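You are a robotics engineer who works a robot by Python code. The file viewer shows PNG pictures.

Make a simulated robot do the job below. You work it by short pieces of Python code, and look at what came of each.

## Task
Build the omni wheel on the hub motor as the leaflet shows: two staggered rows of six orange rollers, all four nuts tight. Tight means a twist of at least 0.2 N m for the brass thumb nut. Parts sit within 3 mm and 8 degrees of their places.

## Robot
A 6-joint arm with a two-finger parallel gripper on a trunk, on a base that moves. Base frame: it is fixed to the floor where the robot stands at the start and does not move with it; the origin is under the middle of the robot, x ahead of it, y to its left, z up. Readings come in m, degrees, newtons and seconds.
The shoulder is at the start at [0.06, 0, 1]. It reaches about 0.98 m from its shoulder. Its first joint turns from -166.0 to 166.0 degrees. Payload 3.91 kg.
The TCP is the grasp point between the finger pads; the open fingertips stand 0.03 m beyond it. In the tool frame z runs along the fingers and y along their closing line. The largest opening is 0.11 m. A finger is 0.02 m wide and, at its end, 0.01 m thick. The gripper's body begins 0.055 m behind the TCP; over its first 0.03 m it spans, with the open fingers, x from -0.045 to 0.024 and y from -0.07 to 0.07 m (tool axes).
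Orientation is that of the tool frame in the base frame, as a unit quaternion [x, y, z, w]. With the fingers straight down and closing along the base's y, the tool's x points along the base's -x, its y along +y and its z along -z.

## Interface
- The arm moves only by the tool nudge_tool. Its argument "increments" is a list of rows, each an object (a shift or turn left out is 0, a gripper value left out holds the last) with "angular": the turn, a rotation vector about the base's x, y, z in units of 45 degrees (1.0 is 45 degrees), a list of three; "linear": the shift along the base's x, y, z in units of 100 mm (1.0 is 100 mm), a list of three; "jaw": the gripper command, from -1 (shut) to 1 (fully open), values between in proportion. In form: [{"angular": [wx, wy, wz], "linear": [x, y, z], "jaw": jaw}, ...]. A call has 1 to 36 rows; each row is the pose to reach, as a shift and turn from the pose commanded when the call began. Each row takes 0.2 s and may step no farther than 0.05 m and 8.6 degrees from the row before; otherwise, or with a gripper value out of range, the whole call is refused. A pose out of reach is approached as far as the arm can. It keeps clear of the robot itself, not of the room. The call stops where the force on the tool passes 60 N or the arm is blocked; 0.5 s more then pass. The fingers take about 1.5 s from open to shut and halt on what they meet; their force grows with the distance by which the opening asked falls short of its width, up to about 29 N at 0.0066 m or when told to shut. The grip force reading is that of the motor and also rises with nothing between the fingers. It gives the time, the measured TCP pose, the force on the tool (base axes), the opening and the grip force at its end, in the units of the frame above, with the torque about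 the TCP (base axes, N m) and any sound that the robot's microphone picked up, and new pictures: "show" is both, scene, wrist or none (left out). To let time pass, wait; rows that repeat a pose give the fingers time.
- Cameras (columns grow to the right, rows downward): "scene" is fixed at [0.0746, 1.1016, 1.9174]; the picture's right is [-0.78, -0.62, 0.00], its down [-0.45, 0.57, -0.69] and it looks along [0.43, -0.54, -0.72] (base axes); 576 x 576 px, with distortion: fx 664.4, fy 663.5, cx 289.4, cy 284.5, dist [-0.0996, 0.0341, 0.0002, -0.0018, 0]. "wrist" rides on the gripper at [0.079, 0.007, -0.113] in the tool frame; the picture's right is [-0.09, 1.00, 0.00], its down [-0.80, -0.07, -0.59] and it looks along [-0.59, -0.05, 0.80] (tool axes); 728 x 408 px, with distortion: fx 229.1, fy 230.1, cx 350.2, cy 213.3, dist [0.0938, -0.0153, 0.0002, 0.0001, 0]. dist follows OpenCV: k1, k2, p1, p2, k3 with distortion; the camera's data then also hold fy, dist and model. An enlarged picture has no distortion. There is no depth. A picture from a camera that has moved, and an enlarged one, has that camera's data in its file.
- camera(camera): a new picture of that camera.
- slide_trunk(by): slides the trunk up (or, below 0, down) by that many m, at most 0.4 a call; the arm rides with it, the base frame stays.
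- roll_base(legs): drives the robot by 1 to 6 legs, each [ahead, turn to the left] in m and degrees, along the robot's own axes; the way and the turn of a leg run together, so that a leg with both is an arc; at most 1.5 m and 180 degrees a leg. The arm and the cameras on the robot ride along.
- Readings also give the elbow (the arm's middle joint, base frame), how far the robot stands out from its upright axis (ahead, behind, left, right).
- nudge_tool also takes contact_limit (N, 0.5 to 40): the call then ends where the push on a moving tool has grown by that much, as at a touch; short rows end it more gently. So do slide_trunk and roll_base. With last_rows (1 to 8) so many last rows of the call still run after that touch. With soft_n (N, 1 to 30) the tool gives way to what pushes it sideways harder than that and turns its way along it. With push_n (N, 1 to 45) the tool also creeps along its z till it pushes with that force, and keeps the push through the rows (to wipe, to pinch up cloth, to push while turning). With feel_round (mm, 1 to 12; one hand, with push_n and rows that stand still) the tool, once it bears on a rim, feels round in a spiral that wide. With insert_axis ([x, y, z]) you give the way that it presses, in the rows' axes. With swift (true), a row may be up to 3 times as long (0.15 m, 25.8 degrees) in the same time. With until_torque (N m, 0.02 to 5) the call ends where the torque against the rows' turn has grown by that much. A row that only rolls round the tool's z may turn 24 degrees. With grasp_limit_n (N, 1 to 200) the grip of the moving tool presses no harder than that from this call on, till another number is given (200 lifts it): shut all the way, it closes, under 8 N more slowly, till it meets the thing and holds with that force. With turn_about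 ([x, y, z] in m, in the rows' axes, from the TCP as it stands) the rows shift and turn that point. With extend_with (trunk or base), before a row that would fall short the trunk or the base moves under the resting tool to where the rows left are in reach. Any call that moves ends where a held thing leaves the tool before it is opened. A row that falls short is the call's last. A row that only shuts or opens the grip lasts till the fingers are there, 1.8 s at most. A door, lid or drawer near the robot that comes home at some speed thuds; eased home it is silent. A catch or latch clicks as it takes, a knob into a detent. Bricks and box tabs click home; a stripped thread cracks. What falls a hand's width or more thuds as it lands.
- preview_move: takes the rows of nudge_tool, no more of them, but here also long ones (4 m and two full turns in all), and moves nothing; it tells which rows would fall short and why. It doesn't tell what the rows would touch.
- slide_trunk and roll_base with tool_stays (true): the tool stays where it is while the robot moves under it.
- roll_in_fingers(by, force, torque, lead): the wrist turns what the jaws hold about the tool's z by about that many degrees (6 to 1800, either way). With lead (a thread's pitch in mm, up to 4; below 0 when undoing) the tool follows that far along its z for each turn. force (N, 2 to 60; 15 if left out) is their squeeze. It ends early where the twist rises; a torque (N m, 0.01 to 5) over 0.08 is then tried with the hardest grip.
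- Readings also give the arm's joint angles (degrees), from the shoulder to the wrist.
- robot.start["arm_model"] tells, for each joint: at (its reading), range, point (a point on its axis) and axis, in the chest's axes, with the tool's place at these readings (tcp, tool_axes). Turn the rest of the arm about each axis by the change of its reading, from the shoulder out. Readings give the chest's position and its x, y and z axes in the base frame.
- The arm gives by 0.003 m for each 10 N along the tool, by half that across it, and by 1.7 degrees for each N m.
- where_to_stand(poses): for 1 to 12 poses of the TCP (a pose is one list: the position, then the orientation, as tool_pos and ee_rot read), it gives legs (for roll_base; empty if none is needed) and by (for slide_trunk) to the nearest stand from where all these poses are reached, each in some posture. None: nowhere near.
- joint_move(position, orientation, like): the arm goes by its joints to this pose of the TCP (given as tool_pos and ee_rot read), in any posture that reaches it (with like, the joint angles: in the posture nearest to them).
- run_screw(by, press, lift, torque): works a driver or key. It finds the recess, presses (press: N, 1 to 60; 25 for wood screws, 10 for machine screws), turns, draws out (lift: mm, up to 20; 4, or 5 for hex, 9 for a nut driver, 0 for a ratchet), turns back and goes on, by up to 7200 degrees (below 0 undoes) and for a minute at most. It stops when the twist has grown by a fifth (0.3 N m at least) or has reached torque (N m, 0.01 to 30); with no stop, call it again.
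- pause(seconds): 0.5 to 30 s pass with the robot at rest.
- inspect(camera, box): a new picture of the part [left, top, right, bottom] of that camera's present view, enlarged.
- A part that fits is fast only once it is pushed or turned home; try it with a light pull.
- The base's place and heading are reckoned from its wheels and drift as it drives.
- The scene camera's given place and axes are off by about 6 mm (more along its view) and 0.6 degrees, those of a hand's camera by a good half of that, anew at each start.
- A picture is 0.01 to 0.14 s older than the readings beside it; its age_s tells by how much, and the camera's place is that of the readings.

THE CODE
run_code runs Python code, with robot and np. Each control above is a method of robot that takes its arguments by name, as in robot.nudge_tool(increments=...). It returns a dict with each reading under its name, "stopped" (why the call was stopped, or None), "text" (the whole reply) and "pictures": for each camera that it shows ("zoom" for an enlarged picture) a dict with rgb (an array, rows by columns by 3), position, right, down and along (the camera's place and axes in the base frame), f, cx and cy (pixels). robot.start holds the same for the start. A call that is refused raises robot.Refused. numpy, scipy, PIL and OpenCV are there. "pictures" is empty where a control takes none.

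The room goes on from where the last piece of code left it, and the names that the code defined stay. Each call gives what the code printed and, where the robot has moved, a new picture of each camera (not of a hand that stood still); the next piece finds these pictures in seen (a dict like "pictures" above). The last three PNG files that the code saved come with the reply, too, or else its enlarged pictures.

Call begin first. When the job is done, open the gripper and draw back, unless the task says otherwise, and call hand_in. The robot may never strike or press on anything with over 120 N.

Request:
begin()

```text
The code runs in /workdir/runs/start0.
time: 0.0
tool_pos: [0.4106, 0.1257, 1.0909]
ee_rot: [0.001, 1.0, 0.0, 0.0]
ft_force: [0.7, -0.6, 0.9]
moment: [0.01, 0.01, -0.01]
opening: 0.1099
grasp_force: 0.1
joint angles: [-19.8, -3.2, 0.0, 115.4, 0.0, 67.8, 19.8]
elbow: [0.074, 0.0048, 1.4031]
trunk travel left (down, up): [-0.425, 0.185]
robot x, y, heading: [0.0001, 0.0015, -0.2]
stands out: [0.461, 0.26, 0.263, 0.263]
chest position: [0.0005, 0.0, 0.9994]
chest axes: [[1.0, 0.0, 0.0], [0.0, 1.0, 0.0], [0.0, 0.0, 1.0]]
at 0 s; pictures: scene, wrist
```

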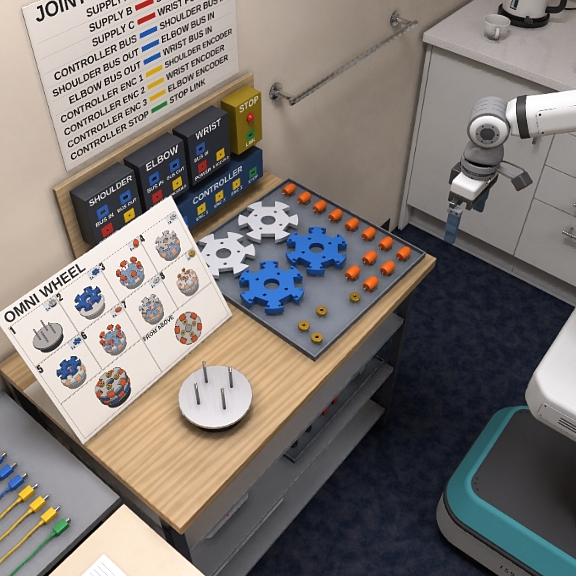

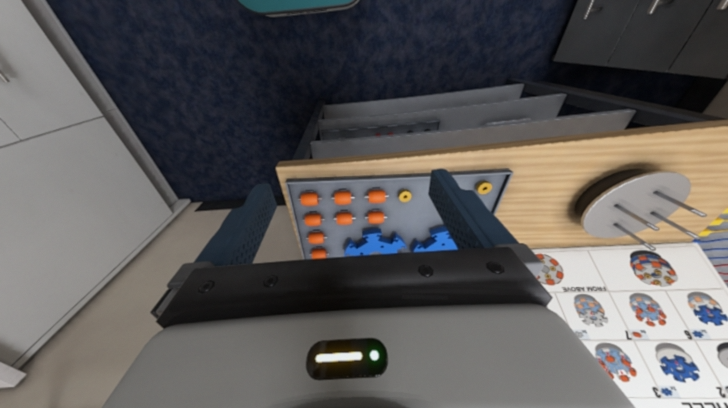

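```python
import pprint
print({k:(v if k not in('pictures',) else None) for k,v in robot.start.items()})
for k,v in robot.start['pictures'].items():
    print(k,{a:b for a,b in v.items() if a!='rgb'})
r=robot.inspect(camera='scene',box=[0,190,240,450])
r=robot.inspect(camera='scene',box=[190,170,440,370])
r=robot.inspect(camera='scene',box=[160,340,270,450])
```

```text
{'stopped': None, 'text': 'time: 0.0\ntool_pos: [0.4106, 0.1257, 1.0909]\nee_rot: [0.001, 1.0, 0.0, 0.0]\nft_force: [0.7, -0.6, 0.9]\nmoment: [0.01, 0.01, -0.01]\nopening: 0.1099\ngrasp_force: 0.1\njoint angles: [-19.8, -3.2, 0.0, 115.4, 0.0, 67.8, 19.8]\nelbow: [0.074, 0.0048, 1.4031]\ntrunk travel left (down, up): [-0.425, 0.185]\nrobot x, y, heading: [0.0001, 0.0015, -0.2]\nstands out: [0.461, 0.26, 0.263, 0.263]\nchest position: [0.0005, 0.0, 0.9994]\nchest axes: [[1.0, 0.0, 0.0], [0.0, 1.0, 0.0], [0.0, 0.0, 1.0]]', 'time': 0.0, 'tool_pos': [0.4106, 0.1257, 1.0909], 'ee_rot': [0.001, 1.0, 0.0, 0.0], 'ft_force': [0.7, -0.6, 0.9], 'moment': [0.01, 0.01, -0.01], 'opening': 0.1099, 'grasp_force': 0.1, 'joint angles': [-19.8, -3.2, 0.0, 115.4, 0.0, 67.8, 19.8], 'elbow': [0.074, 0.0048, 1.4031], 'trunk travel left (down, up)': [-0.425, 0.185], 'robot x, y, heading': [0.0001, 0.0015, -0.2], 'stands out': [0.461, 0.26, 0.263, 0.263], 'chest position': [0.0005, 0.0, 0.9994], 'chest axes': [[1.0, 0.0, 0.0], [0.0, 1.0, 0.0], [0.0, 0.0, 1.0]], 'pictures': None, 'arm_model': {'at': [-19.77, -3.17, 0.0, 115.39, 0.0, 67.77, 19.78], 'range': [[-164.0, 164.0], [-84.0, 118.0], [0.0, 0.0], [2.0, 147.0], [-164.0, 164.0], [-115.0, 115.0], [-172.0, 172.0]], 'point': [[0.06, 0.0, -0.1598], [0.06, 0.0, 0.0002], [0.0537, -0.0023, 0.12], [0.0746, 0.0052, 0.4016], [0.1912, 0.0472, 0.3918], [0.4104, 0.1259, 0.2967], [0.4104, 0.1259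, 0.2267]], 'axis': [[0.0, 0.0, -1.0], [-0.3383, 0.941, 0.0], [0.0, 0.0, 0.0], [-0.3383, 0.941, 0.0], [0.8711, 0.3132, -0.3782], [-0.3383, 0.941, 0.0], [0.0001, 0.0, -1.0]], 'slides': [False, False, False, False, False, False, False], 'tcp': [0.4105, 0.1259, 0.0917], 'tool_axes': [[-1.0, 0.0, -0.0001], [0.0, 1.0, 0.0], [0.0001, 0.0, -1.0]]}}
scene {'position': array([0.0746, 1.1016, 1.9174]), 'right': array([-0.7837, -0.6211,  0.    ]), 'down': array([-0.4485,  0.5659, -0.6918]), 'along': array([ 0.4297, -0.5422, -0.7221]), 'f': 664.4, 'cx': 289.4, 'cy': 284.5, 'fy': 663.5, 'dist': array([-0.0996,  0.0341,  0.0002, -0.0018,  0.    ]), 'model': 'radial', 'age_s': 0.031}
wrist {'position': array([0.3312, 0.1326, 1.2035]), 'right': array([ 8.790e-02,  9.961e-01, -8.000e-04]), 'down': array([ 0.8008, -0.0701,  0.5949]), 'along': array([ 0.5926, -0.0529, -0.8038]), 'f': 229.1, 'cx': 350.2, 'cy': 213.3, 'fy': 230.1, 'dist': array([ 0.0938, -0.0153,  0.0002,  0.0001,  0.    ]), 'model': 'radial', 'age_s': 0.044}
at 0 s; pictures: 002_zoom.png, 003_zoom.png, 004_zoom.png
```

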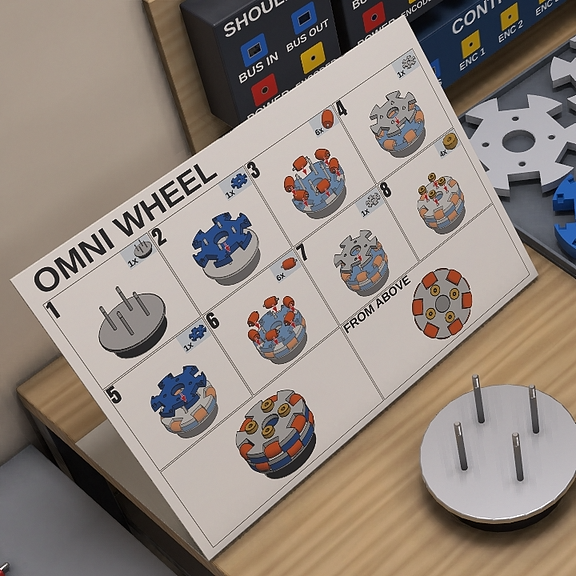

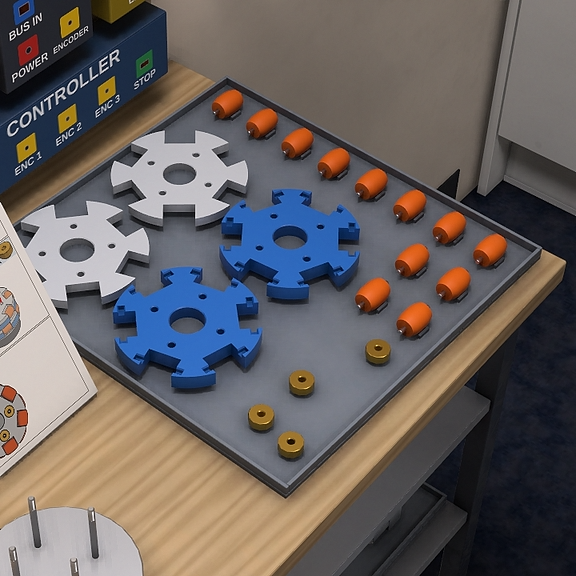

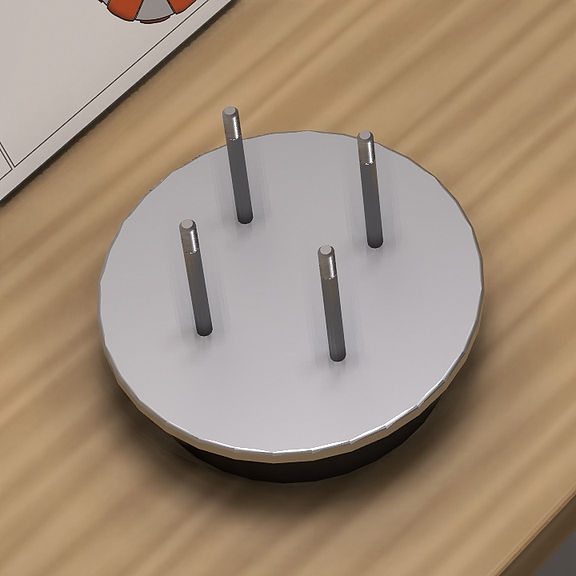

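```python
from PIL import Image
import cv2
def zoom(cam,box):
    r=robot.inspect(camera=cam,box=box)
    return r['pictures']['zoom']
def tile(ims,cols,name):
    h=max(i.shape[0] for i in ims); w=max(i.shape[1] for i in ims)
    rows=(len(ims)+cols-1)//cols
    out=np.zeros((rows*h,cols*w,3),np.uint8)
    for n,i in enumerate(ims):
        out[(n//cols)*h:(n//cols)*h+i.shape[0],(n%cols)*w:(n%cols)*w+i.shape[1]]=i
    Image.fromarray(out).save(name)
cs=[(48,330),(90,298),(131,268),(168,240),(72,368),(115,335),(151,305),(187,278),(112,386),(188,328)]
ims=[zoom('scene',[c[0]-36,c[1]-38,c[0]+36,c[1]+34])['rgb'] for c in cs]
tile(ims[:4],2,'a.png');tile(ims[4:8],2,'b.png');tile(ims[8:],2,'c.png')
```

```text
at 0 s; pictures: a.png, b.png, c.png
```

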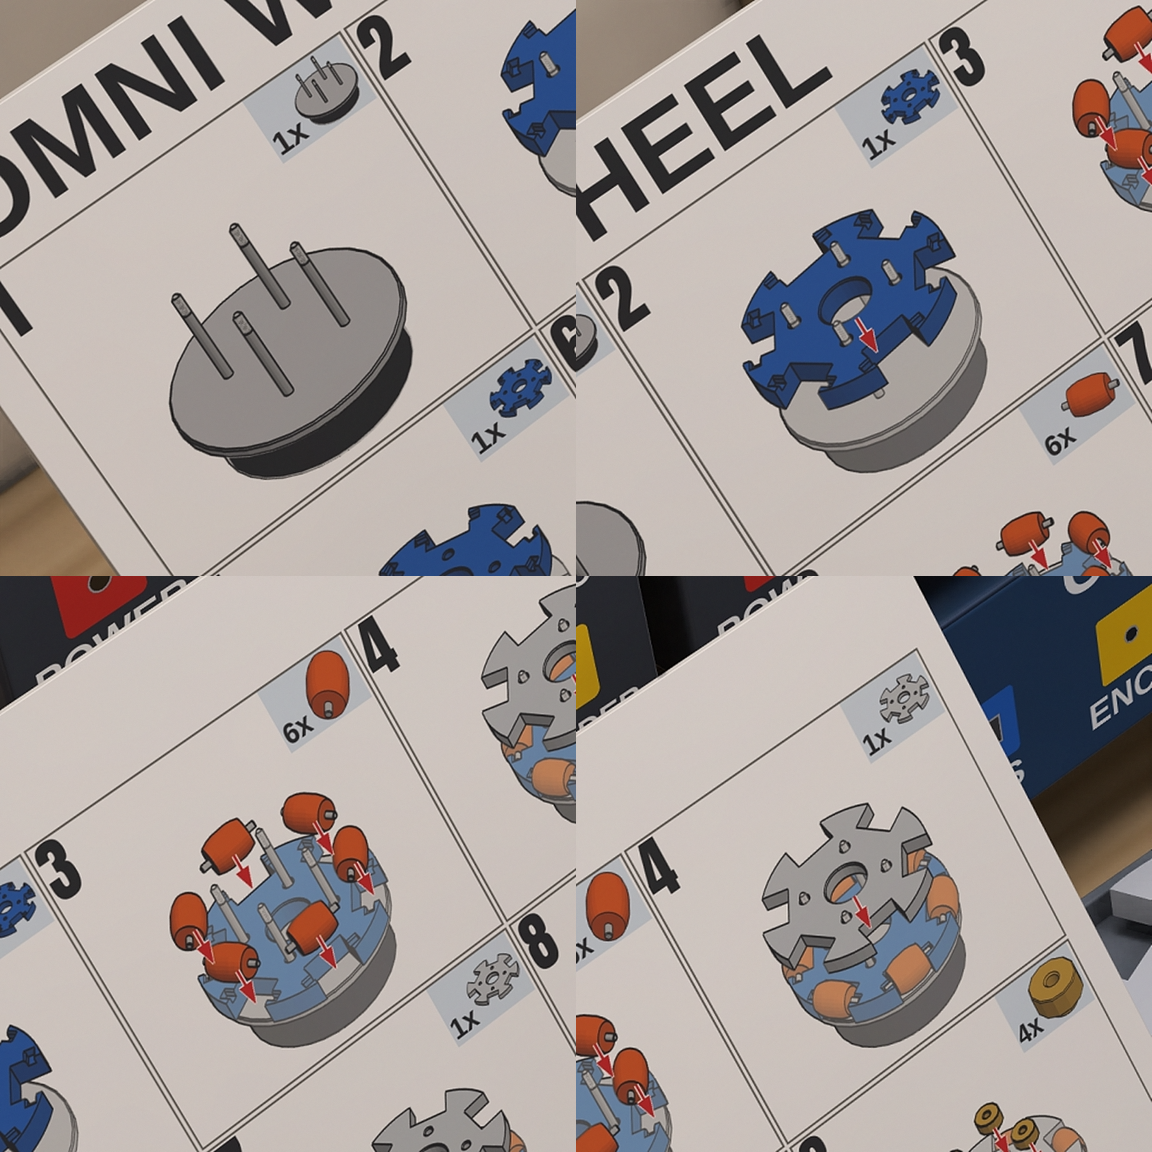

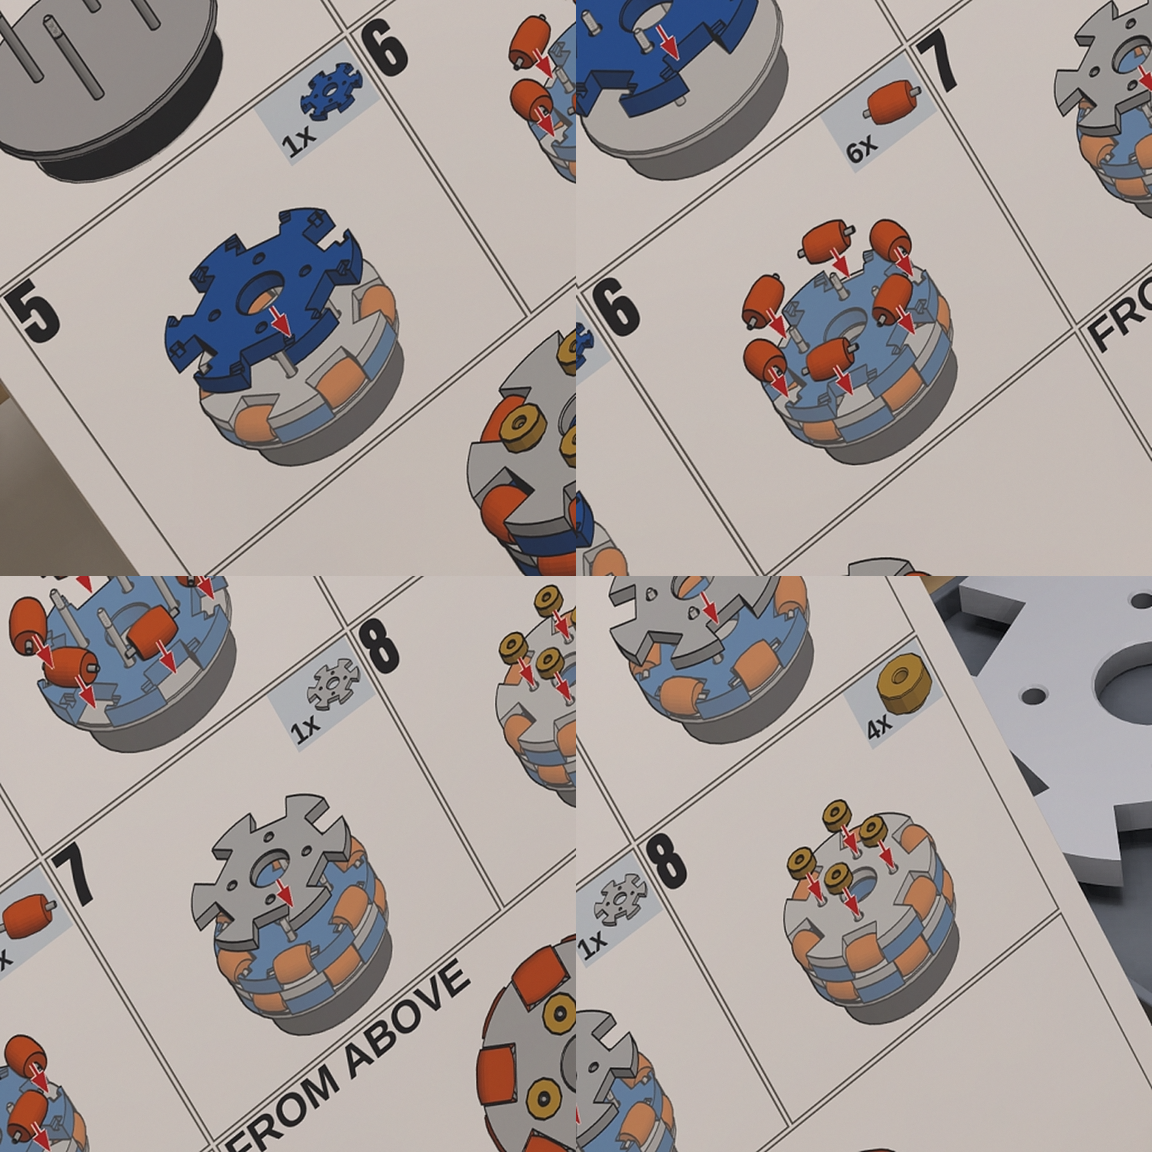

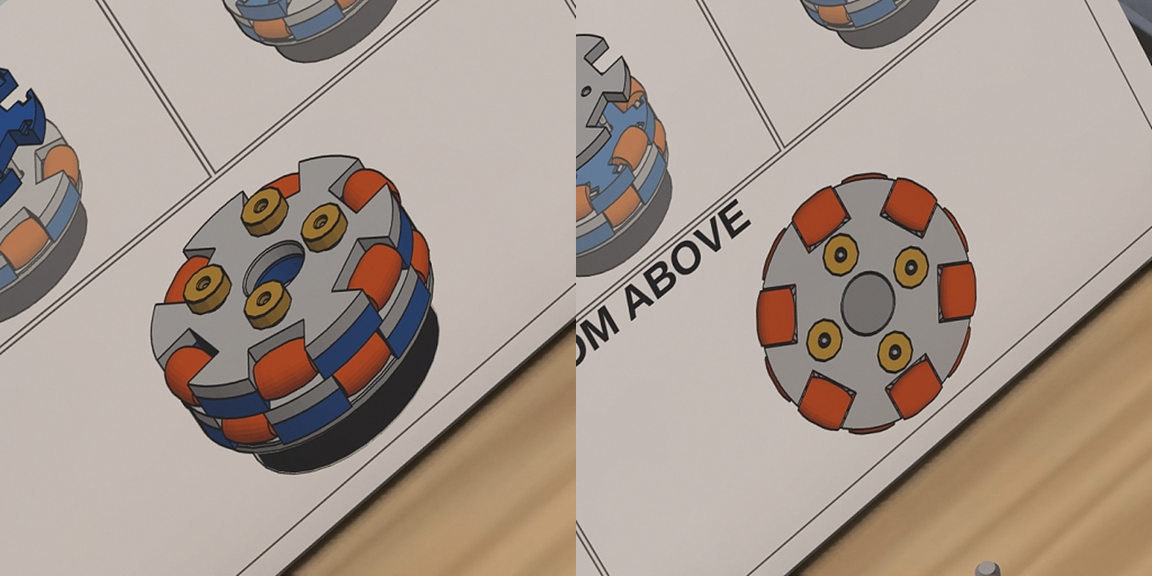

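```python
cs=[(268,221),(222,254),(316,250),(272,287)]
zs=[zoom('scene',[c[0]-40,c[1]-40,c[0]+40,c[1]+40]) for c in cs]
tile([z['rgb'] for z in zs],2,'a.png')
print({a:b for a,b in zs[0].items() if a!='rgb'})
cs=[(305,200),(345,225),(380,262),(325,318)]
zs2=[zoom('scene',[c[0]-40,c[1]-40,c[0]+40,c[1]+40]) for c in cs]
tile([z['rgb'] for z in zs2],2,'b.png')
```

```text
{'position': array([0.0746, 1.1016, 1.9174]), 'right': array([-0.7837, -0.6211,  0.    ]), 'down': array([-0.4485,  0.5659, -0.6918]), 'along': array([ 0.4297, -0.5422, -0.7221]), 'f': 4761.8, 'cx': 441.5, 'cy': 744.7, 'age_s': 0.031}
at 0 s; pictures: a.png, b.png
```

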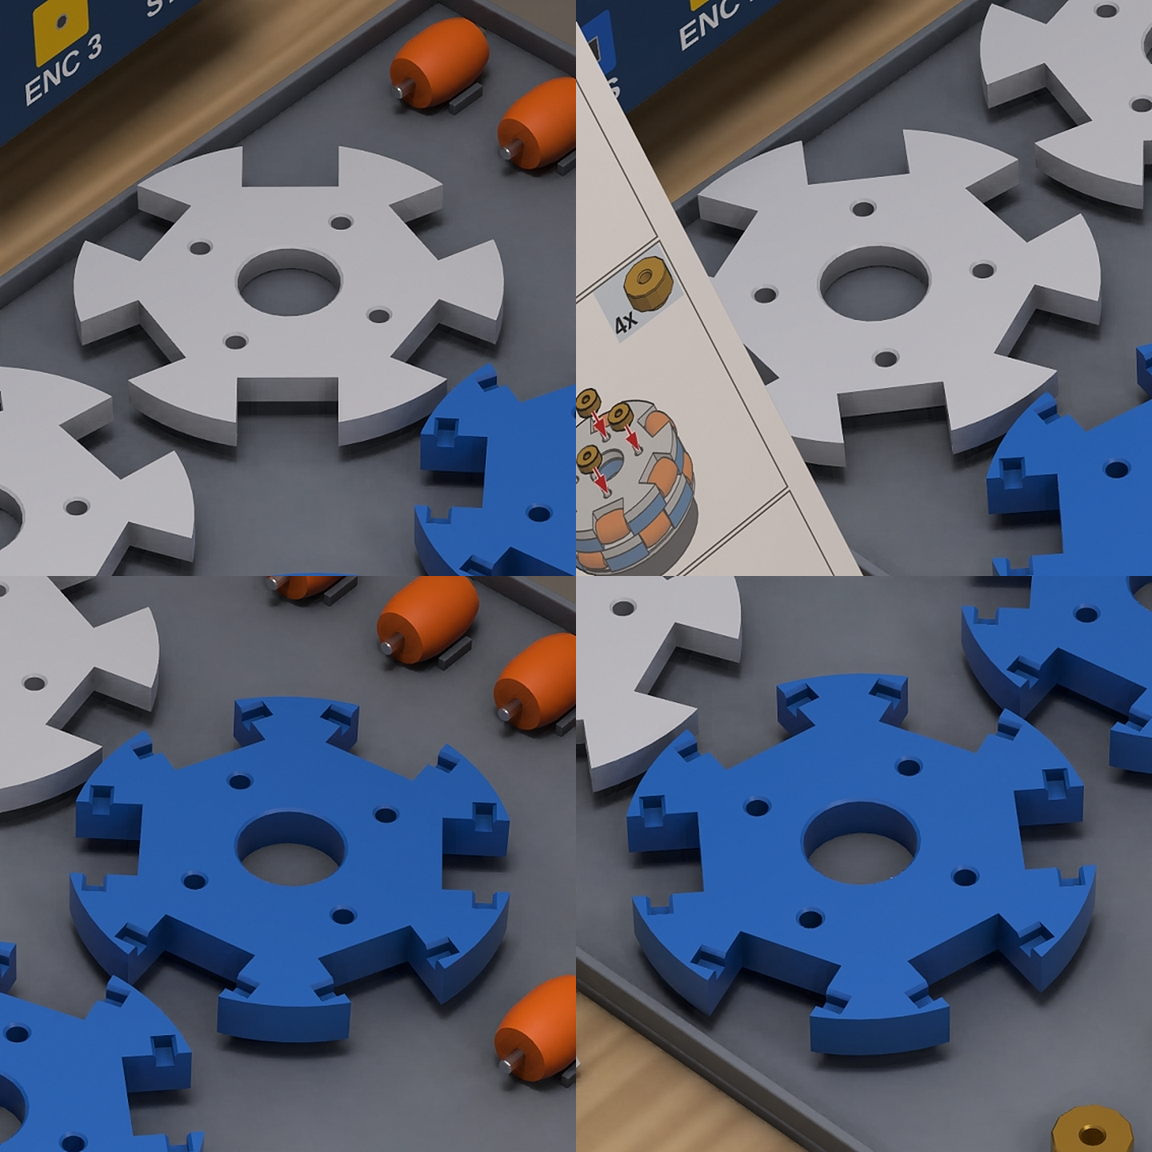

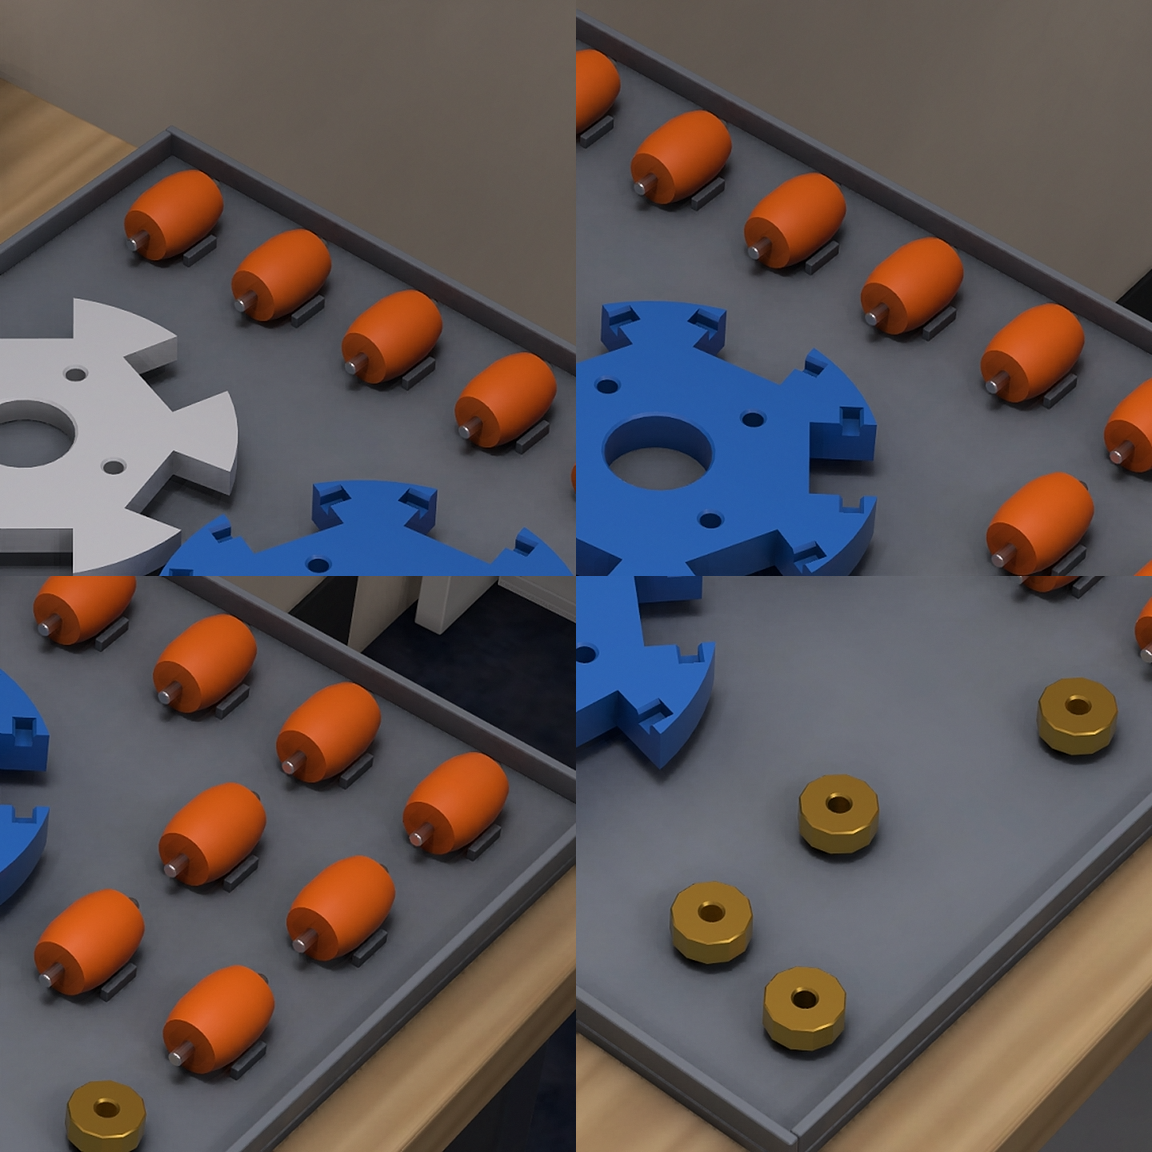

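```python
from scipy.spatial.transform import Rotation as Rot
from scipy.optimize import least_squares
np.set_printoptions(precision=4,suppress=True,linewidth=160)
def camR(p): return np.array([p['right'],p['down'],p['along']]).T
def ray(p,uv):
    u,v=uv
    if 'dist' in p and p['dist'] is not None:
        K=np.array([[p['f'],0,p['cx']],[0,p.get('fy',p['f']),p['cy']],[0,0,1]])
        x=cv2.undistortPointsIter(np.array([[[u,v]]],float),K,np.array(p['dist']),None,None,(3,100,1e-9))[0,0]
    else: x=[(u-p['cx'])/p['f'],(v-p['cy'])/p.get('fy',p['f'])]
    d=camR(p)@np.array([x[0],x[1],1.]); return np.array(p['position']),d/np.linalg.norm(d)
def onz(p,uv,z):
    o,d=ray(p,uv); return o+d*(z-o[2])/d[2]
def proj(p,X):
    X=np.atleast_2d(X); c=(X-p['position'])@camR(p)
    x=c[:,0]/c[:,2]; y=c[:,1]/c[:,2]
    if 'dist' in p and p['dist'] is not None:
        k1,k2,p1,p2,k3=p['dist']; r2=x*x+y*y; s=1+k1*r2+k2*r2*r2+k3*r2**3
        x,y=x*s+2*p1*x*y+p2*(r2+2*x*x), y*s+p1*(r2+2*y*y)+2*p2*x*y
    return np.c_[p['f']*x+p['cx'],p.get('fy',p['f'])*y+p['cy']]
def tri(rays):
    A=np.zeros((3,3));b=np.zeros(3)
    for o,d in rays:
        M=np.eye(3)-np.outer(d,d);A+=M;b+=M@o
    X=np.linalg.solve(A,b)
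    return X,[np.linalg.norm(np.cross(X-o,d)) for o,d in rays]
S=robot.start['pictures']['scene'];W=robot.start['pictures']['wrist']
for n,a,b in [('nut',(354.5,296),(405,196)),('nut2',(316.5,338),(484,187)),('roller',(403,254),(309,198)),('corner',(436,258),(277,163)),('hub',(215,396),(636,203))]:
    print(n,tri([ray(S,a),ray(W,b)]))
```

```text
nut (array([0.5855, 0.2178, 0.821 ]), [np.float64(0.004017193966148748), np.float64(0.004017193966148682)])
nut2 (array([0.5821, 0.3646, 0.8162]), [np.float64(0.003884091491488185), np.float64(0.003884091491488047)])
roller (array([0.575 , 0.0275, 0.8168]), [np.float64(0.003080942457528984), np.float64(0.0030809424575289593)])
corner (array([ 0.5045, -0.0177,  0.8088]), [np.float64(0.006667592000918541), np.float64(0.006667592000918509)])
hub (array([0.6351, 0.6184, 0.8353]), [np.float64(0.008747382845065647), np.float64(0.00874738284506563)])
at 0 s; pictures: none, as the robot has not moved
```

```python
def ortho(p,z,x0,x1,y0,y1,res):
    # picture: up = +x, left = +y
    xs=np.arange(x1,x0,-res); ys=np.arange(y1,y0,-res)
    XX,YY=np.meshgrid(xs,ys,indexing='ij')
    uv=proj(p,np.c_[XX.ravel(),YY.ravel(),np.full(XX.size,z)]).astype(np.float32)
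    return cv2.remap(p['rgb'],uv[:,0].reshape(XX.shape),uv[:,1].reshape(XX.shape),cv2.INTER_CUBIC)
def grid(im,x0,x1,y0,y1,res,step):
    im=im.copy()
    for x in np.arange(np.ceil(x0/step)*step,x1,step):
        r=int(round((x1-x)/res)); cv2.line(im,(0,r),(im.shape[1],r),(0,255,0),1); cv2.putText(im,'%.3f'%x,(2,r-2),0,0.45,(255,255,0),1)
    for y in np.arange(np.ceil(y0/step)*step,y1,step):
        c=int(round((y1-y)/res)); cv2.line(im,(c,0),(c,im.shape[0]),(0,255,0),1); cv2.putText(im,'%.3f'%y,(c+2,12),0,0.45,(255,255,0),1)
    return im
Z=zoom('scene',[0,100,460,560])
a=(0.4,1.15,-0.1,1.0,0.001)
Image.fromarray(grid(ortho(Z,0.81,*a),*a,0.1)).save('a.png')
for n,uv in [('leaflet bl',(85,442)),('leaflet br',(232,315)),('table fl',(181,533)),('table fr',(436,258))]:
    print(n,onz(S,uv,0.805))
print(tri([ray(S,(232,315)),ray(W,(530,250))]))
```

```text
leaflet bl [0.7832 0.8355 0.805 ]
leaflet br [0.7781 0.4192 0.805 ]
table fl [0.5135 0.8484 0.805 ]
table fr [ 0.5131 -0.0245  0.805 ]
(array([0.7248, 0.4633, 0.8625]), [np.float64(0.014801520050520198), np.float64(0.014801520050520406)])
at 0 s; pictures: a.png
```

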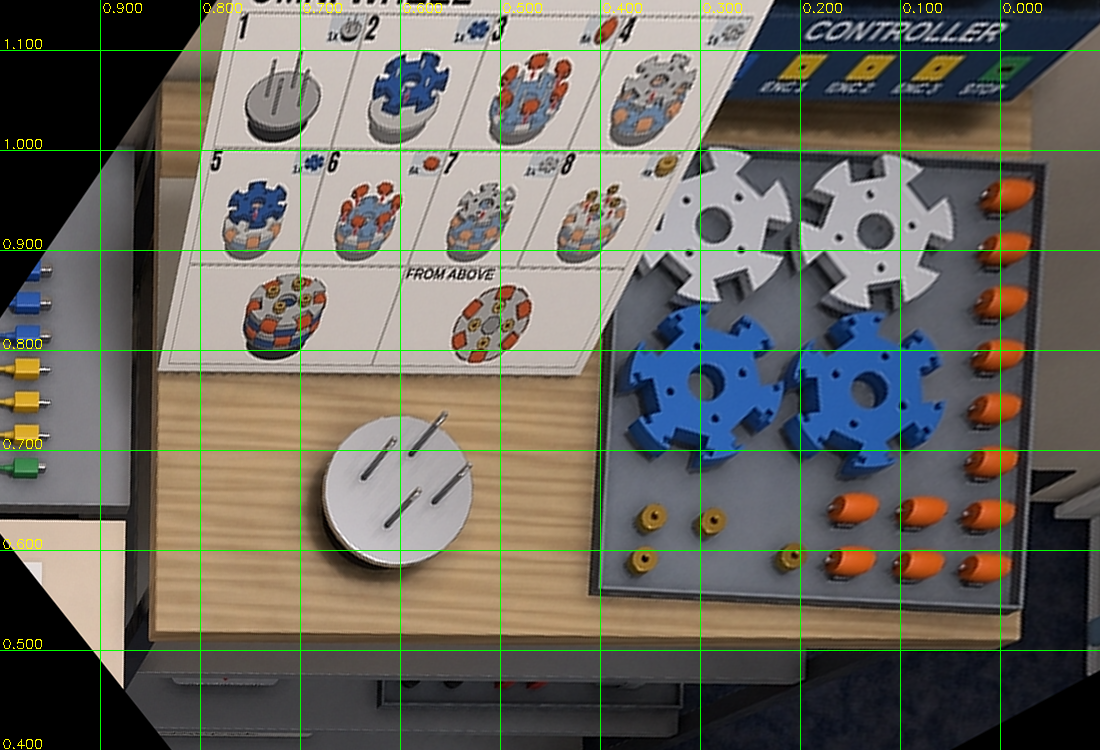

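```python
import time
def Rdown(yaw):  # yaw 0: closing along y, tool x = -x
    return Rot.from_euler('z',yaw,degrees=True)*Rot.from_quat([0,1,0,0])
def pose(p,yaw): return list(map(float,p))+list(map(float,Rdown(yaw).as_quat()))
ps=[pose([0.95,0.0,0.85],90),pose([0.95,0.0,0.93],90),pose([0.92,0.29,0.85],0),pose([0.92,0.29,0.95],0),pose([0.58,0.02,0.85],90),pose([0.58,0.36,0.85],0),pose([0.70,0.66,0.9],0),pose([0.64,0.62,1.02],0)]
print(robot.where_to_stand(poses=ps))
print(onz(W,(300,14),0.3),onz(W,(300,14),0.2), onz(S,(470,440),0.3),onz(S,(470,440),0.2))
z=zoom('scene',[376,376,576,576])
```

```text
{'stopped': None, 'text': 'legs: [[0.0, 45.0], [0.3182, 0.0], [0.0, -45.0]]\nby: 0.1', 'legs': [[0.0, 45.0], [0.3182, 0.0], [0.0, -45.0]], 'by': 0.1, 'pictures': {}}
[ 0.2746 -0.0087  0.3   ] [ 0.2683 -0.0243  0.2   ] [0.2699 0.045  0.3   ] [ 0.282  -0.0203  0.2   ]
at 0 s; pictures: scene, wrist, 025_zoom.png
```

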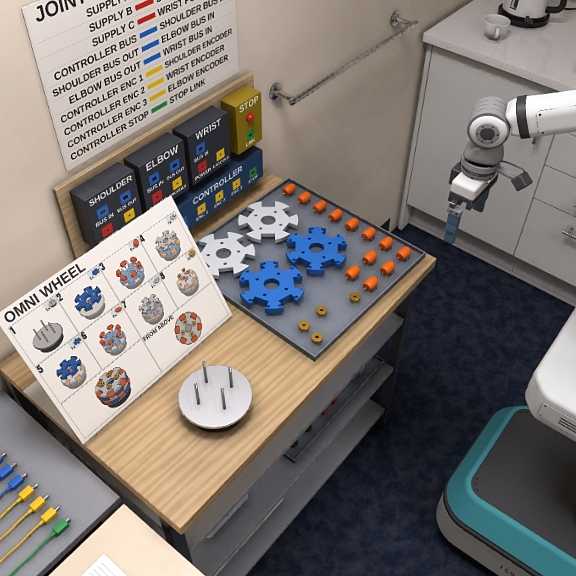

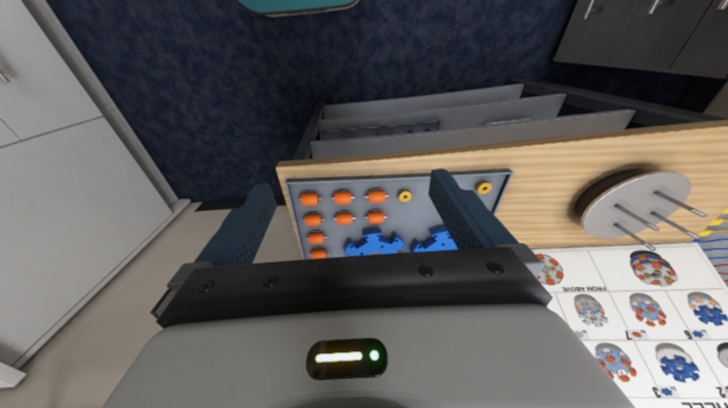

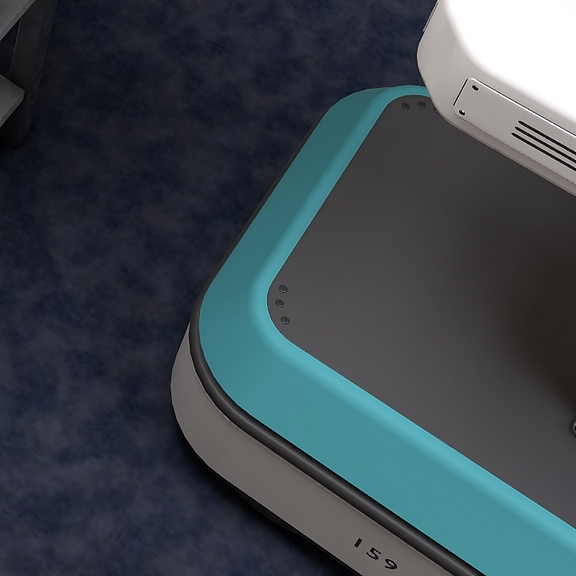

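```python
print(onz(S,(384,421),0.0), onz(S,(386,408),0.2))
r=robot.roll_base(legs=[[0,90],[0.22,0],[0,-90],[0.12,0]])
print(r['text'])
```

```text
[ 0.5718 -0.0375  0.    ] [0.5405 0.0385 0.2   ]
time: 11.1
tool_pos: [0.523, 0.3446, 1.0909]
ee_rot: [0.012, 1.0, 0.0, -0.001]
ft_force: [0.0, -0.2, 0.1]
moment: [-0.02, -0.04, -0.03]
opening: 0.1099
grasp_force: 0.1
joint angles: [-19.7, -3.1, 0.0, 115.4, 0.1, 67.9, 19.8]
elbow: [0.1844, 0.2323, 1.3982]
trunk travel left (down, up): [-0.425, 0.185]
robot x, y, heading: [0.1113, 0.2321, -1.4]
stands out: [0.461, 0.26, 0.263, 0.263]
chest position: [0.1099, 0.2271, 1.0001]
chest axes: [[0.9998, -0.0206, 0.0003], [0.0206, 0.9998, -0.0001], [-0.0003, 0.0001, 1.0]]
at 11 s; pictures: scene, wrist
```

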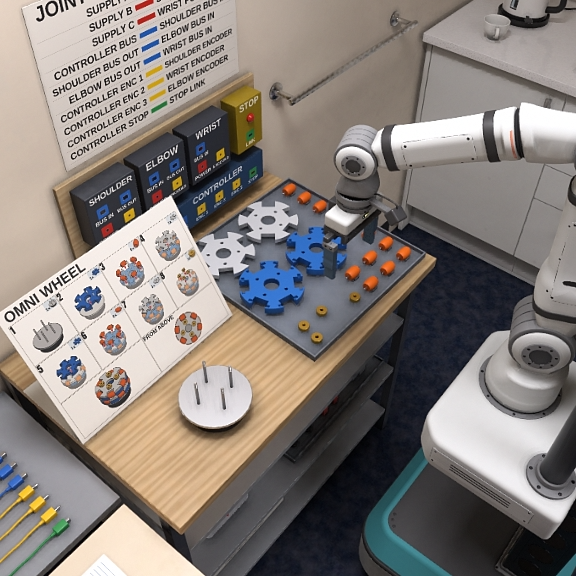

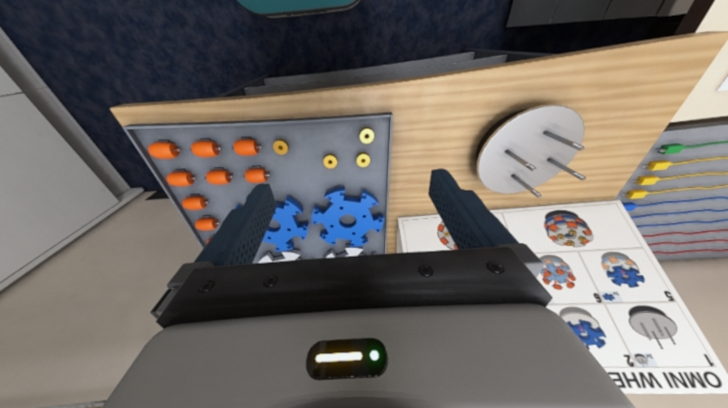

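```python
r=robot.roll_base(legs=[[0.09,0]])
print(r['text'])
print(robot.where_to_stand(poses=ps)['text'])
```

```text
time: 12.5
tool_pos: [0.6149, 0.3387, 1.0918]
ee_rot: [0.013, 1.0, 0.0, -0.002]
ft_force: [0.1, -0.8, -0.4]
moment: [-0.01, -0.02, 0.0]
opening: 0.1099
grasp_force: 0.1
joint angles: [-19.7, -3.1, 0.0, 115.4, 0.1, 67.9, 19.8]
elbow: [0.2761, 0.2269, 1.4018]
trunk travel left (down, up): [-0.425, 0.185]
robot x, y, heading: [0.2009, 0.2265, -1.5]
stands out: [0.462, 0.26, 0.263, 0.263]
chest position: [0.2012, 0.2241, 0.9985]
chest axes: [[0.9997, -0.0245, -0.0006], [0.0245, 0.9997, 0.0], [0.0006, 0.0, 1.0]]
legs: []
by: 0.1
at 13 s; pictures: scene, wrist
```

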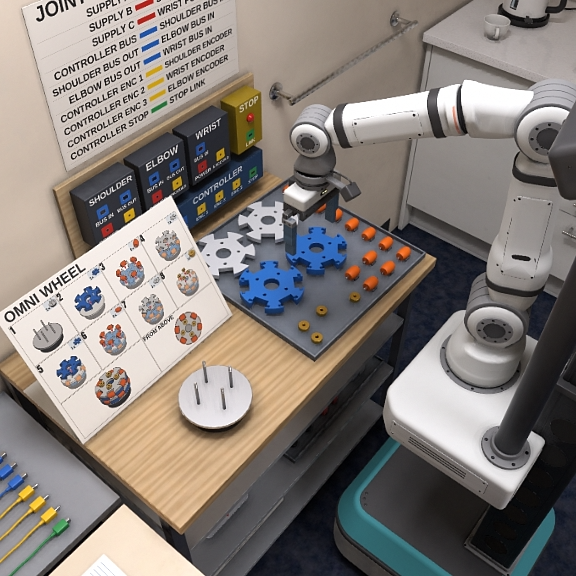

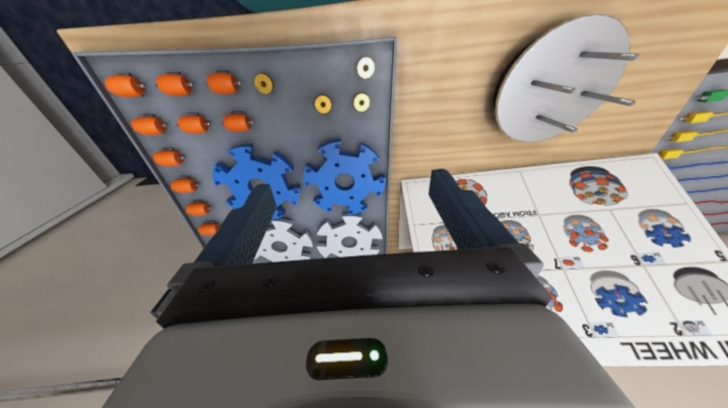

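```python
ST={'r':None,'jaw':1.0}
def upd(r):
    ST['r']=r; ST['p']=np.array(r['tool_pos']); ST['R']=Rot.from_quat(r['ee_rot']); return r
def brief(r=None):
    r=r or ST['r']
    R=Rot.from_quat(r['ee_rot']); e=(R*Rot.from_quat([0,1,0,0]).inv()).as_euler('zyx',degrees=True)
    extra=[l for l in r['text'].split('\n') if not l.startswith(('time:','tool_pos','ee_rot','ft_force','moment','opening','grasp_force','joint angles','elbow','trunk travel','robot x','stands out','chest'))]
    print('t%.1f'%r['time'],'p',r['tool_pos'],'ypr',np.round(e,2),'F',r['ft_force'],'M',r['moment'],'op',r['opening'],'gf',r['grasp_force'],'j',r['joint angles'],'STOP:%s'%r['stopped'] if r['stopped'] else '',extra if extra else '')
def rows_to(dp,drv,step=0.03,astep=7.0,jaw=None,hold=0,ease=True):
    dp=np.array(dp,float);drv=np.array(drv,float)
    n=max(1,int(np.ceil(max(np.linalg.norm(dp)/step,np.linalg.norm(drv)/astep))))
    fs=[(i+1)/n for i in range(n)]+[1.0]*hold
    rows=[]
    for f in fs:
        row={'linear':list(map(float,dp*f*10)),'angular':list(map(float,drv*f/45))}
        if jaw is not None: row['jaw']=float(jaw)
        rows.append(row)
    return rows
def rel(dp=(0,0,0),drv=(0,0,0),step=0.03,astep=7.0,jaw=None,hold=0,**kw):
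    dp=np.array(dp,float);drv=np.array(drv,float)
    n=max(1,int(np.ceil(max(np.linalg.norm(dp)/step,np.linalg.norm(drv)/astep))))
    k=int(np.ceil(n/(35-hold)))
    for i in range(k):
        r=upd(robot.nudge_tool(increments=rows_to(dp/k,drv/k,step,astep,jaw,hold),**kw))
        if r['stopped']: break
    if jaw is not None: ST['jaw']=jaw
    return r
def goto(p=None,R=None,**kw):
    dp=np.zeros(3) if p is None else np.array(p)-ST['p']
    drv=np.zeros(3) if R is None else np.degrees((R*ST['R'].inv()).as_rotvec())
    return rel(dp,drv,**kw)
upd(robot.slide_trunk(by=0.1)); brief()
goto([0.70,0.25,1.05],Rdown(0)); brief()
for i in range(3):
    upd(robot.pause(seconds=0.5)); brief(); print(ST['r']['chest position'],ST['r']['chest axes'])
```

```text
t14.3 p [0.6144, 0.3401, 1.1903] ypr [-1.49  0.11  0.  ] F [-0.7, -0.6, -0.4] M [-0.01, -0.02, -0.02] op 0.1099 gf 0.1 j [-19.8, -3.1, 0.0, 115.4, 0.1, 67.8, 19.8]  
t16.2 p [0.7, 0.2487, 1.0505] ypr [0.23 0.   0.34] F [-0.7, 0.6, -0.3] M [-0.02, -0.01, -0.02] op 0.1099 gf 0.1 j [-4.8, 15.0, 0.0, 117.0, 0.4, 47.9, 3.0]  ["joints allow a turn about the tool's z of: [170.0, -170.0]"]
t16.7 p [0.6997, 0.2488, 1.0508] ypr [0.23 0.   0.23] F [-0.4, 0.3, -0.1] M [-0.02, 0.01, -0.01] op 0.1099 gf 0.1 j [-4.8, 15.0, 0.0, 117.1, 0.2, 47.9, 3.2]  ['mean force: [0.15, 0.06, -0.25]']
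[0.2005, 0.2232, 1.099] [[0.9997, -0.0244, -0.0001], [0.0244, 0.9997, 0.0], [0.0001, 0.0, 1.0]]
t17.2 p [0.6997, 0.2489, 1.0508] ypr [0.23 0.   0.23] F [-0.5, -0.1, -0.3] M [0.02, -0.03, 0.02] op 0.1099 gf 0.1 j [-4.8, 14.9, 0.0, 117.1, 0.2, 47.9, 3.2]  ['mean force: [-0.21, 0.03, 0.03]']
[0.2005, 0.2232, 1.099] [[0.9997, -0.0244, -0.0001], [0.0244, 0.9997, 0.0], [0.0001, 0.0, 1.0]]
t17.7 p [0.6997, 0.2489, 1.0508] ypr [0.23 0.   0.23] F [0.2, 0.0, 0.1] M [-0.02, -0.02, -0.02] op 0.1099 gf 0.1 j [-4.8, 14.9, 0.0, 117.1, 0.3, 47.9, 3.2]  ['mean force: [-0.11, 0.29, 0.14]']
[0.2005, 0.2232, 1.099] [[0.9997, -0.0244, -0.0001], [0.0244, 0.9997, 0.0], [0.0001, 0.0, 1.0]]
at 18 s; pictures: scene, wrist
```

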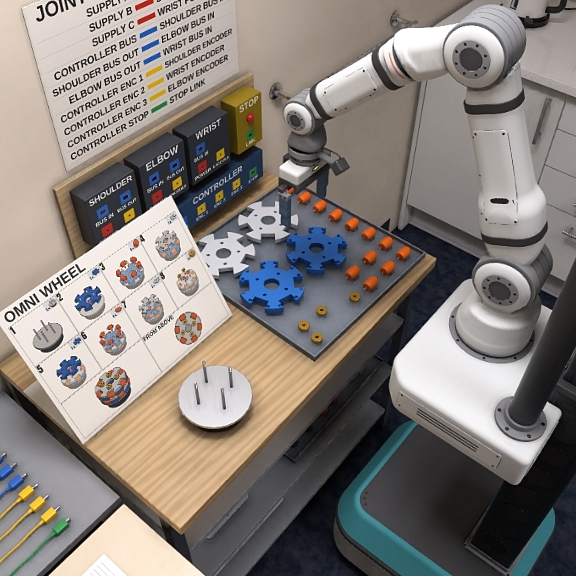

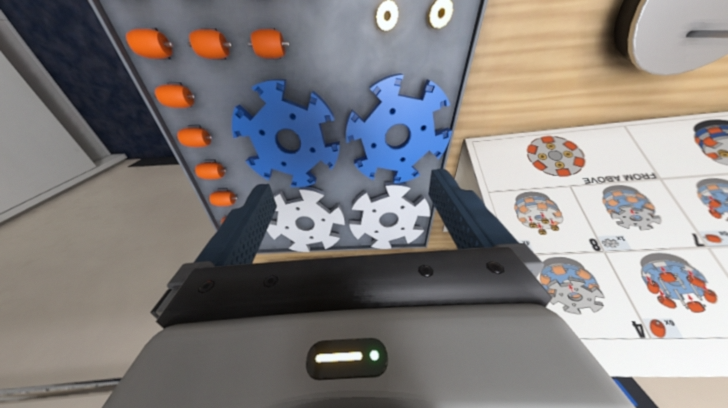

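```python
goto([0.76,0.29,0.93],Rdown(0)); brief()
P=robot.camera(camera='wrist')['pictures']['wrist']
uv=proj(P,[0.76,0.30,0.82])[0];print(uv)
z=zoom('wrist',[uv[0]-100,uv[1]-100,uv[0]+100,uv[1]+100])
print(z['rgb'].shape,{a:b for a,b in z.items() if a!='rgb'})
z=zoom('wrist',[uv[0]-60,uv[1]-34,uv[0]+60,uv[1]+34])
print(z['rgb'].shape,{a:b for a,b in z.items() if a!='rgb'})
```

```text
t19.1 p [0.7599, 0.2924, 0.9303] ypr [ 0.11 -0.11 -0.34] F [0.3, -0.2, 0.1] M [0.02, 0.01, 0.0] op 0.1099 gf 0.1 j [-9.4, 33.8, 0.0, 109.9, -0.6, 36.2, 8.4]  ["joints allow a turn about the tool's z of: [160.0, -180.0]"]
[358.746  142.6822]
(409, 728, 3) {'position': array([0.6797, 0.2998, 1.0429]), 'right': array([ 0.0885,  0.9961, -0.0048]), 'down': array([ 0.7992, -0.0682,  0.5971]), 'along': array([ 0.5945, -0.0567, -0.8021]), 'f': 487.6, 'cx': 346.7, 'cy': 346.4, 'age_s': 0.03}
(409, 728, 3) {'position': array([0.6797, 0.2998, 1.0429]), 'right': array([ 0.0885,  0.9961, -0.0048]), 'down': array([ 0.7992, -0.0682,  0.5971]), 'along': array([ 0.5945, -0.0567, -0.8021]), 'f': 1401.9, 'cx': 313.1, 'cy': 627.5, 'age_s': 0.03}
at 19 s; pictures: scene, wrist, 040_zoom.png, 041_zoom.png
```

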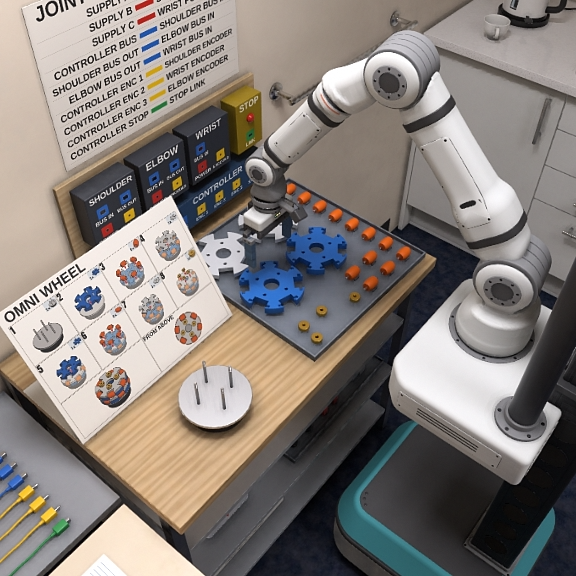

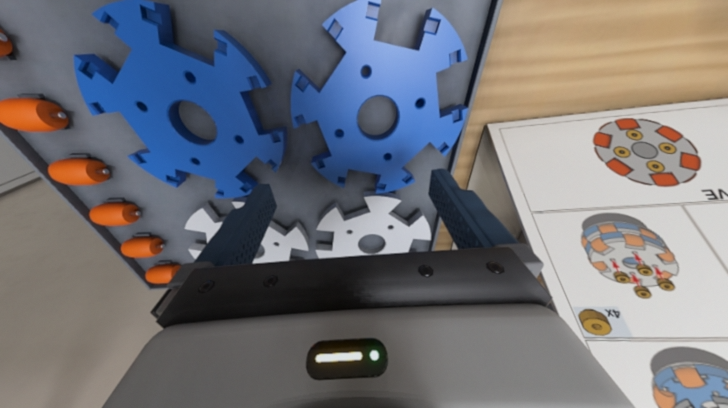

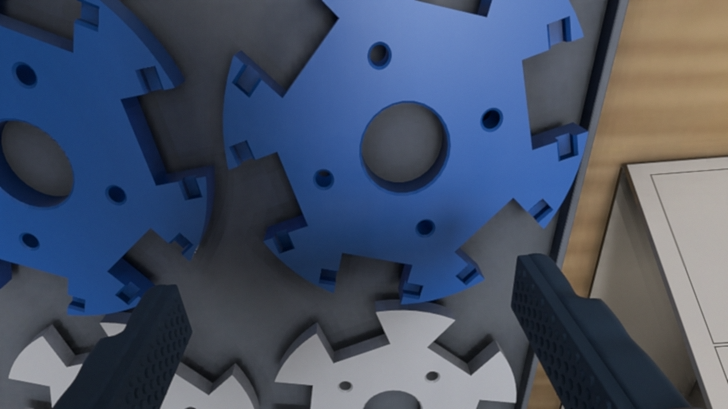

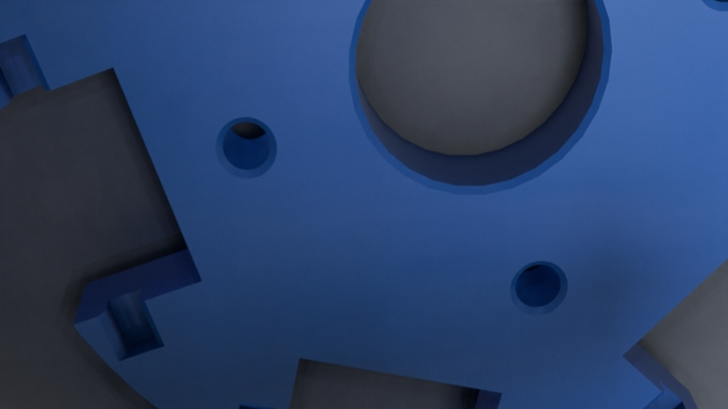

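```python
def wrist(): return robot.camera(camera='wrist')['pictures']['wrist']
def tiles_for(P,pts,bw=180,cam='wrist',maxn=12):
    uv=proj(P,pts); H,Wd=P['rgb'].shape[:2]
    u0,v0=np.maximum(uv.min(0)-4,0); u1,v1=np.minimum(uv.max(0)+4,[Wd,H])
    bh=bw*H/Wd
    nx=int(np.ceil((u1-u0)/(bw*0.9))); ny=int(np.ceil((v1-v0)/(bh*0.9)))
    us=np.linspace(u0,u1-bw,nx) if nx>1 else [(u0+u1-bw)/2]
    vs=np.linspace(v0,v1-bh,ny) if ny>1 else [(v0+v1-bh)/2]
    out=[]
    for v in vs:
        for u in us:
            u=min(max(u,0),Wd-bw);v=min(max(v,0),H-bh)
            out.append(zoom(cam,[float(u),float(v),float(u+bw),float(v+bh)]))
    return out
def merge(ts):
    # merge pinhole zoom tiles of one camera pose into one pinhole picture
    f=float(np.mean([t['f'] for t in ts]))
    xs=[];ys=[]
    for t in ts:
        h,w=t['rgb'].shape[:2]
        xs+=[(-t['cx'])/t['f'],(w-1-t['cx'])/t['f']];ys+=[(-t['cy'])/t['f'],(h-1-t['cy'])/t['f']]
    cx=-min(xs)*f;cy=-min(ys)*f;Wd=int(max(xs)*f+cx)+1;H=int(max(ys)*f+cy)+1
    acc=np.zeros((H,Wd,3),np.float32);wt=np.zeros((H,Wd),np.float32)
    for t in ts:
        h,w=t['rgb'].shape[:2];s=f/t['f']
        M=np.array([[s,0,cx-s*t['cx']],[0,s,cy-s*t['cy']]])
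        m=np.minimum.outer(np.minimum(np.arange(h),np.arange(h)[::-1]),np.minimum(np.arange(w),np.arange(w)[::-1])).astype(np.float32)
        m=np.clip(m-1,0,None)**2
        mm=cv2.warpAffine(m,M,(Wd,H));acc+=cv2.warpAffine(t['rgb'].astype(np.float32),M,(Wd,H),flags=cv2.INTER_CUBIC,borderMode=cv2.BORDER_REPLICATE)*mm[...,None];wt+=mm
    out={k:ts[0][k] for k in('position','right','down','along')}
    out.update(f=f,cx=cx,cy=cy,rgb=np.clip(acc/np.maximum(wt,1e-6)[...,None],0,255).astype(np.uint8),valid=wt>1)
    return out
def ring(c,r,n=16): 
    a=np.linspace(0,2*np.pi,n,endpoint=False); return np.c_[c[0]+r*np.cos(a),c[1]+r*np.sin(a),np.full(n,c[2])]
def shot(c,r,bw=180,pause=True):
    if pause: upd(robot.pause(seconds=0.6))
    P=wrist(); m=merge(tiles_for(P,ring(c,r),bw)); m['tp']=ST['p'].copy(); m['tq']=ST['R'].as_quat(); m['op']=ST['r']['opening']; m['joints']=ST['r']['joint angles']; m['chest']=ST['r']['chest position']; m['base']=P
    return m
t0=time.time()
m=shot([0.745,0.31,0.82],0.09); print(time.time()-t0,m['rgb'].shape); brief()
CAL=[m]
a=(0.64,0.84,0.22,0.42,0.0002)
Image.fromarray(grid(ortho(m,0.82,*a),*a,0.05)).save('a.png')
```

```text
5.84389853477478 (815, 854, 3)
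t19.7 p [0.7599, 0.2921, 0.9307] ypr [-0.   -0.11 -0.34] F [0.1, -0.2, -0.9] M [0.01, 0.03, -0.02] op 0.1099 gf 0.0 j [-9.4, 33.7, 0.0, 110.0, -0.5, 36.1, 8.3]  ['mean force: [-0.2, 0.0, 0.08]']
at 20 s; pictures: scene, wrist, a.png
```

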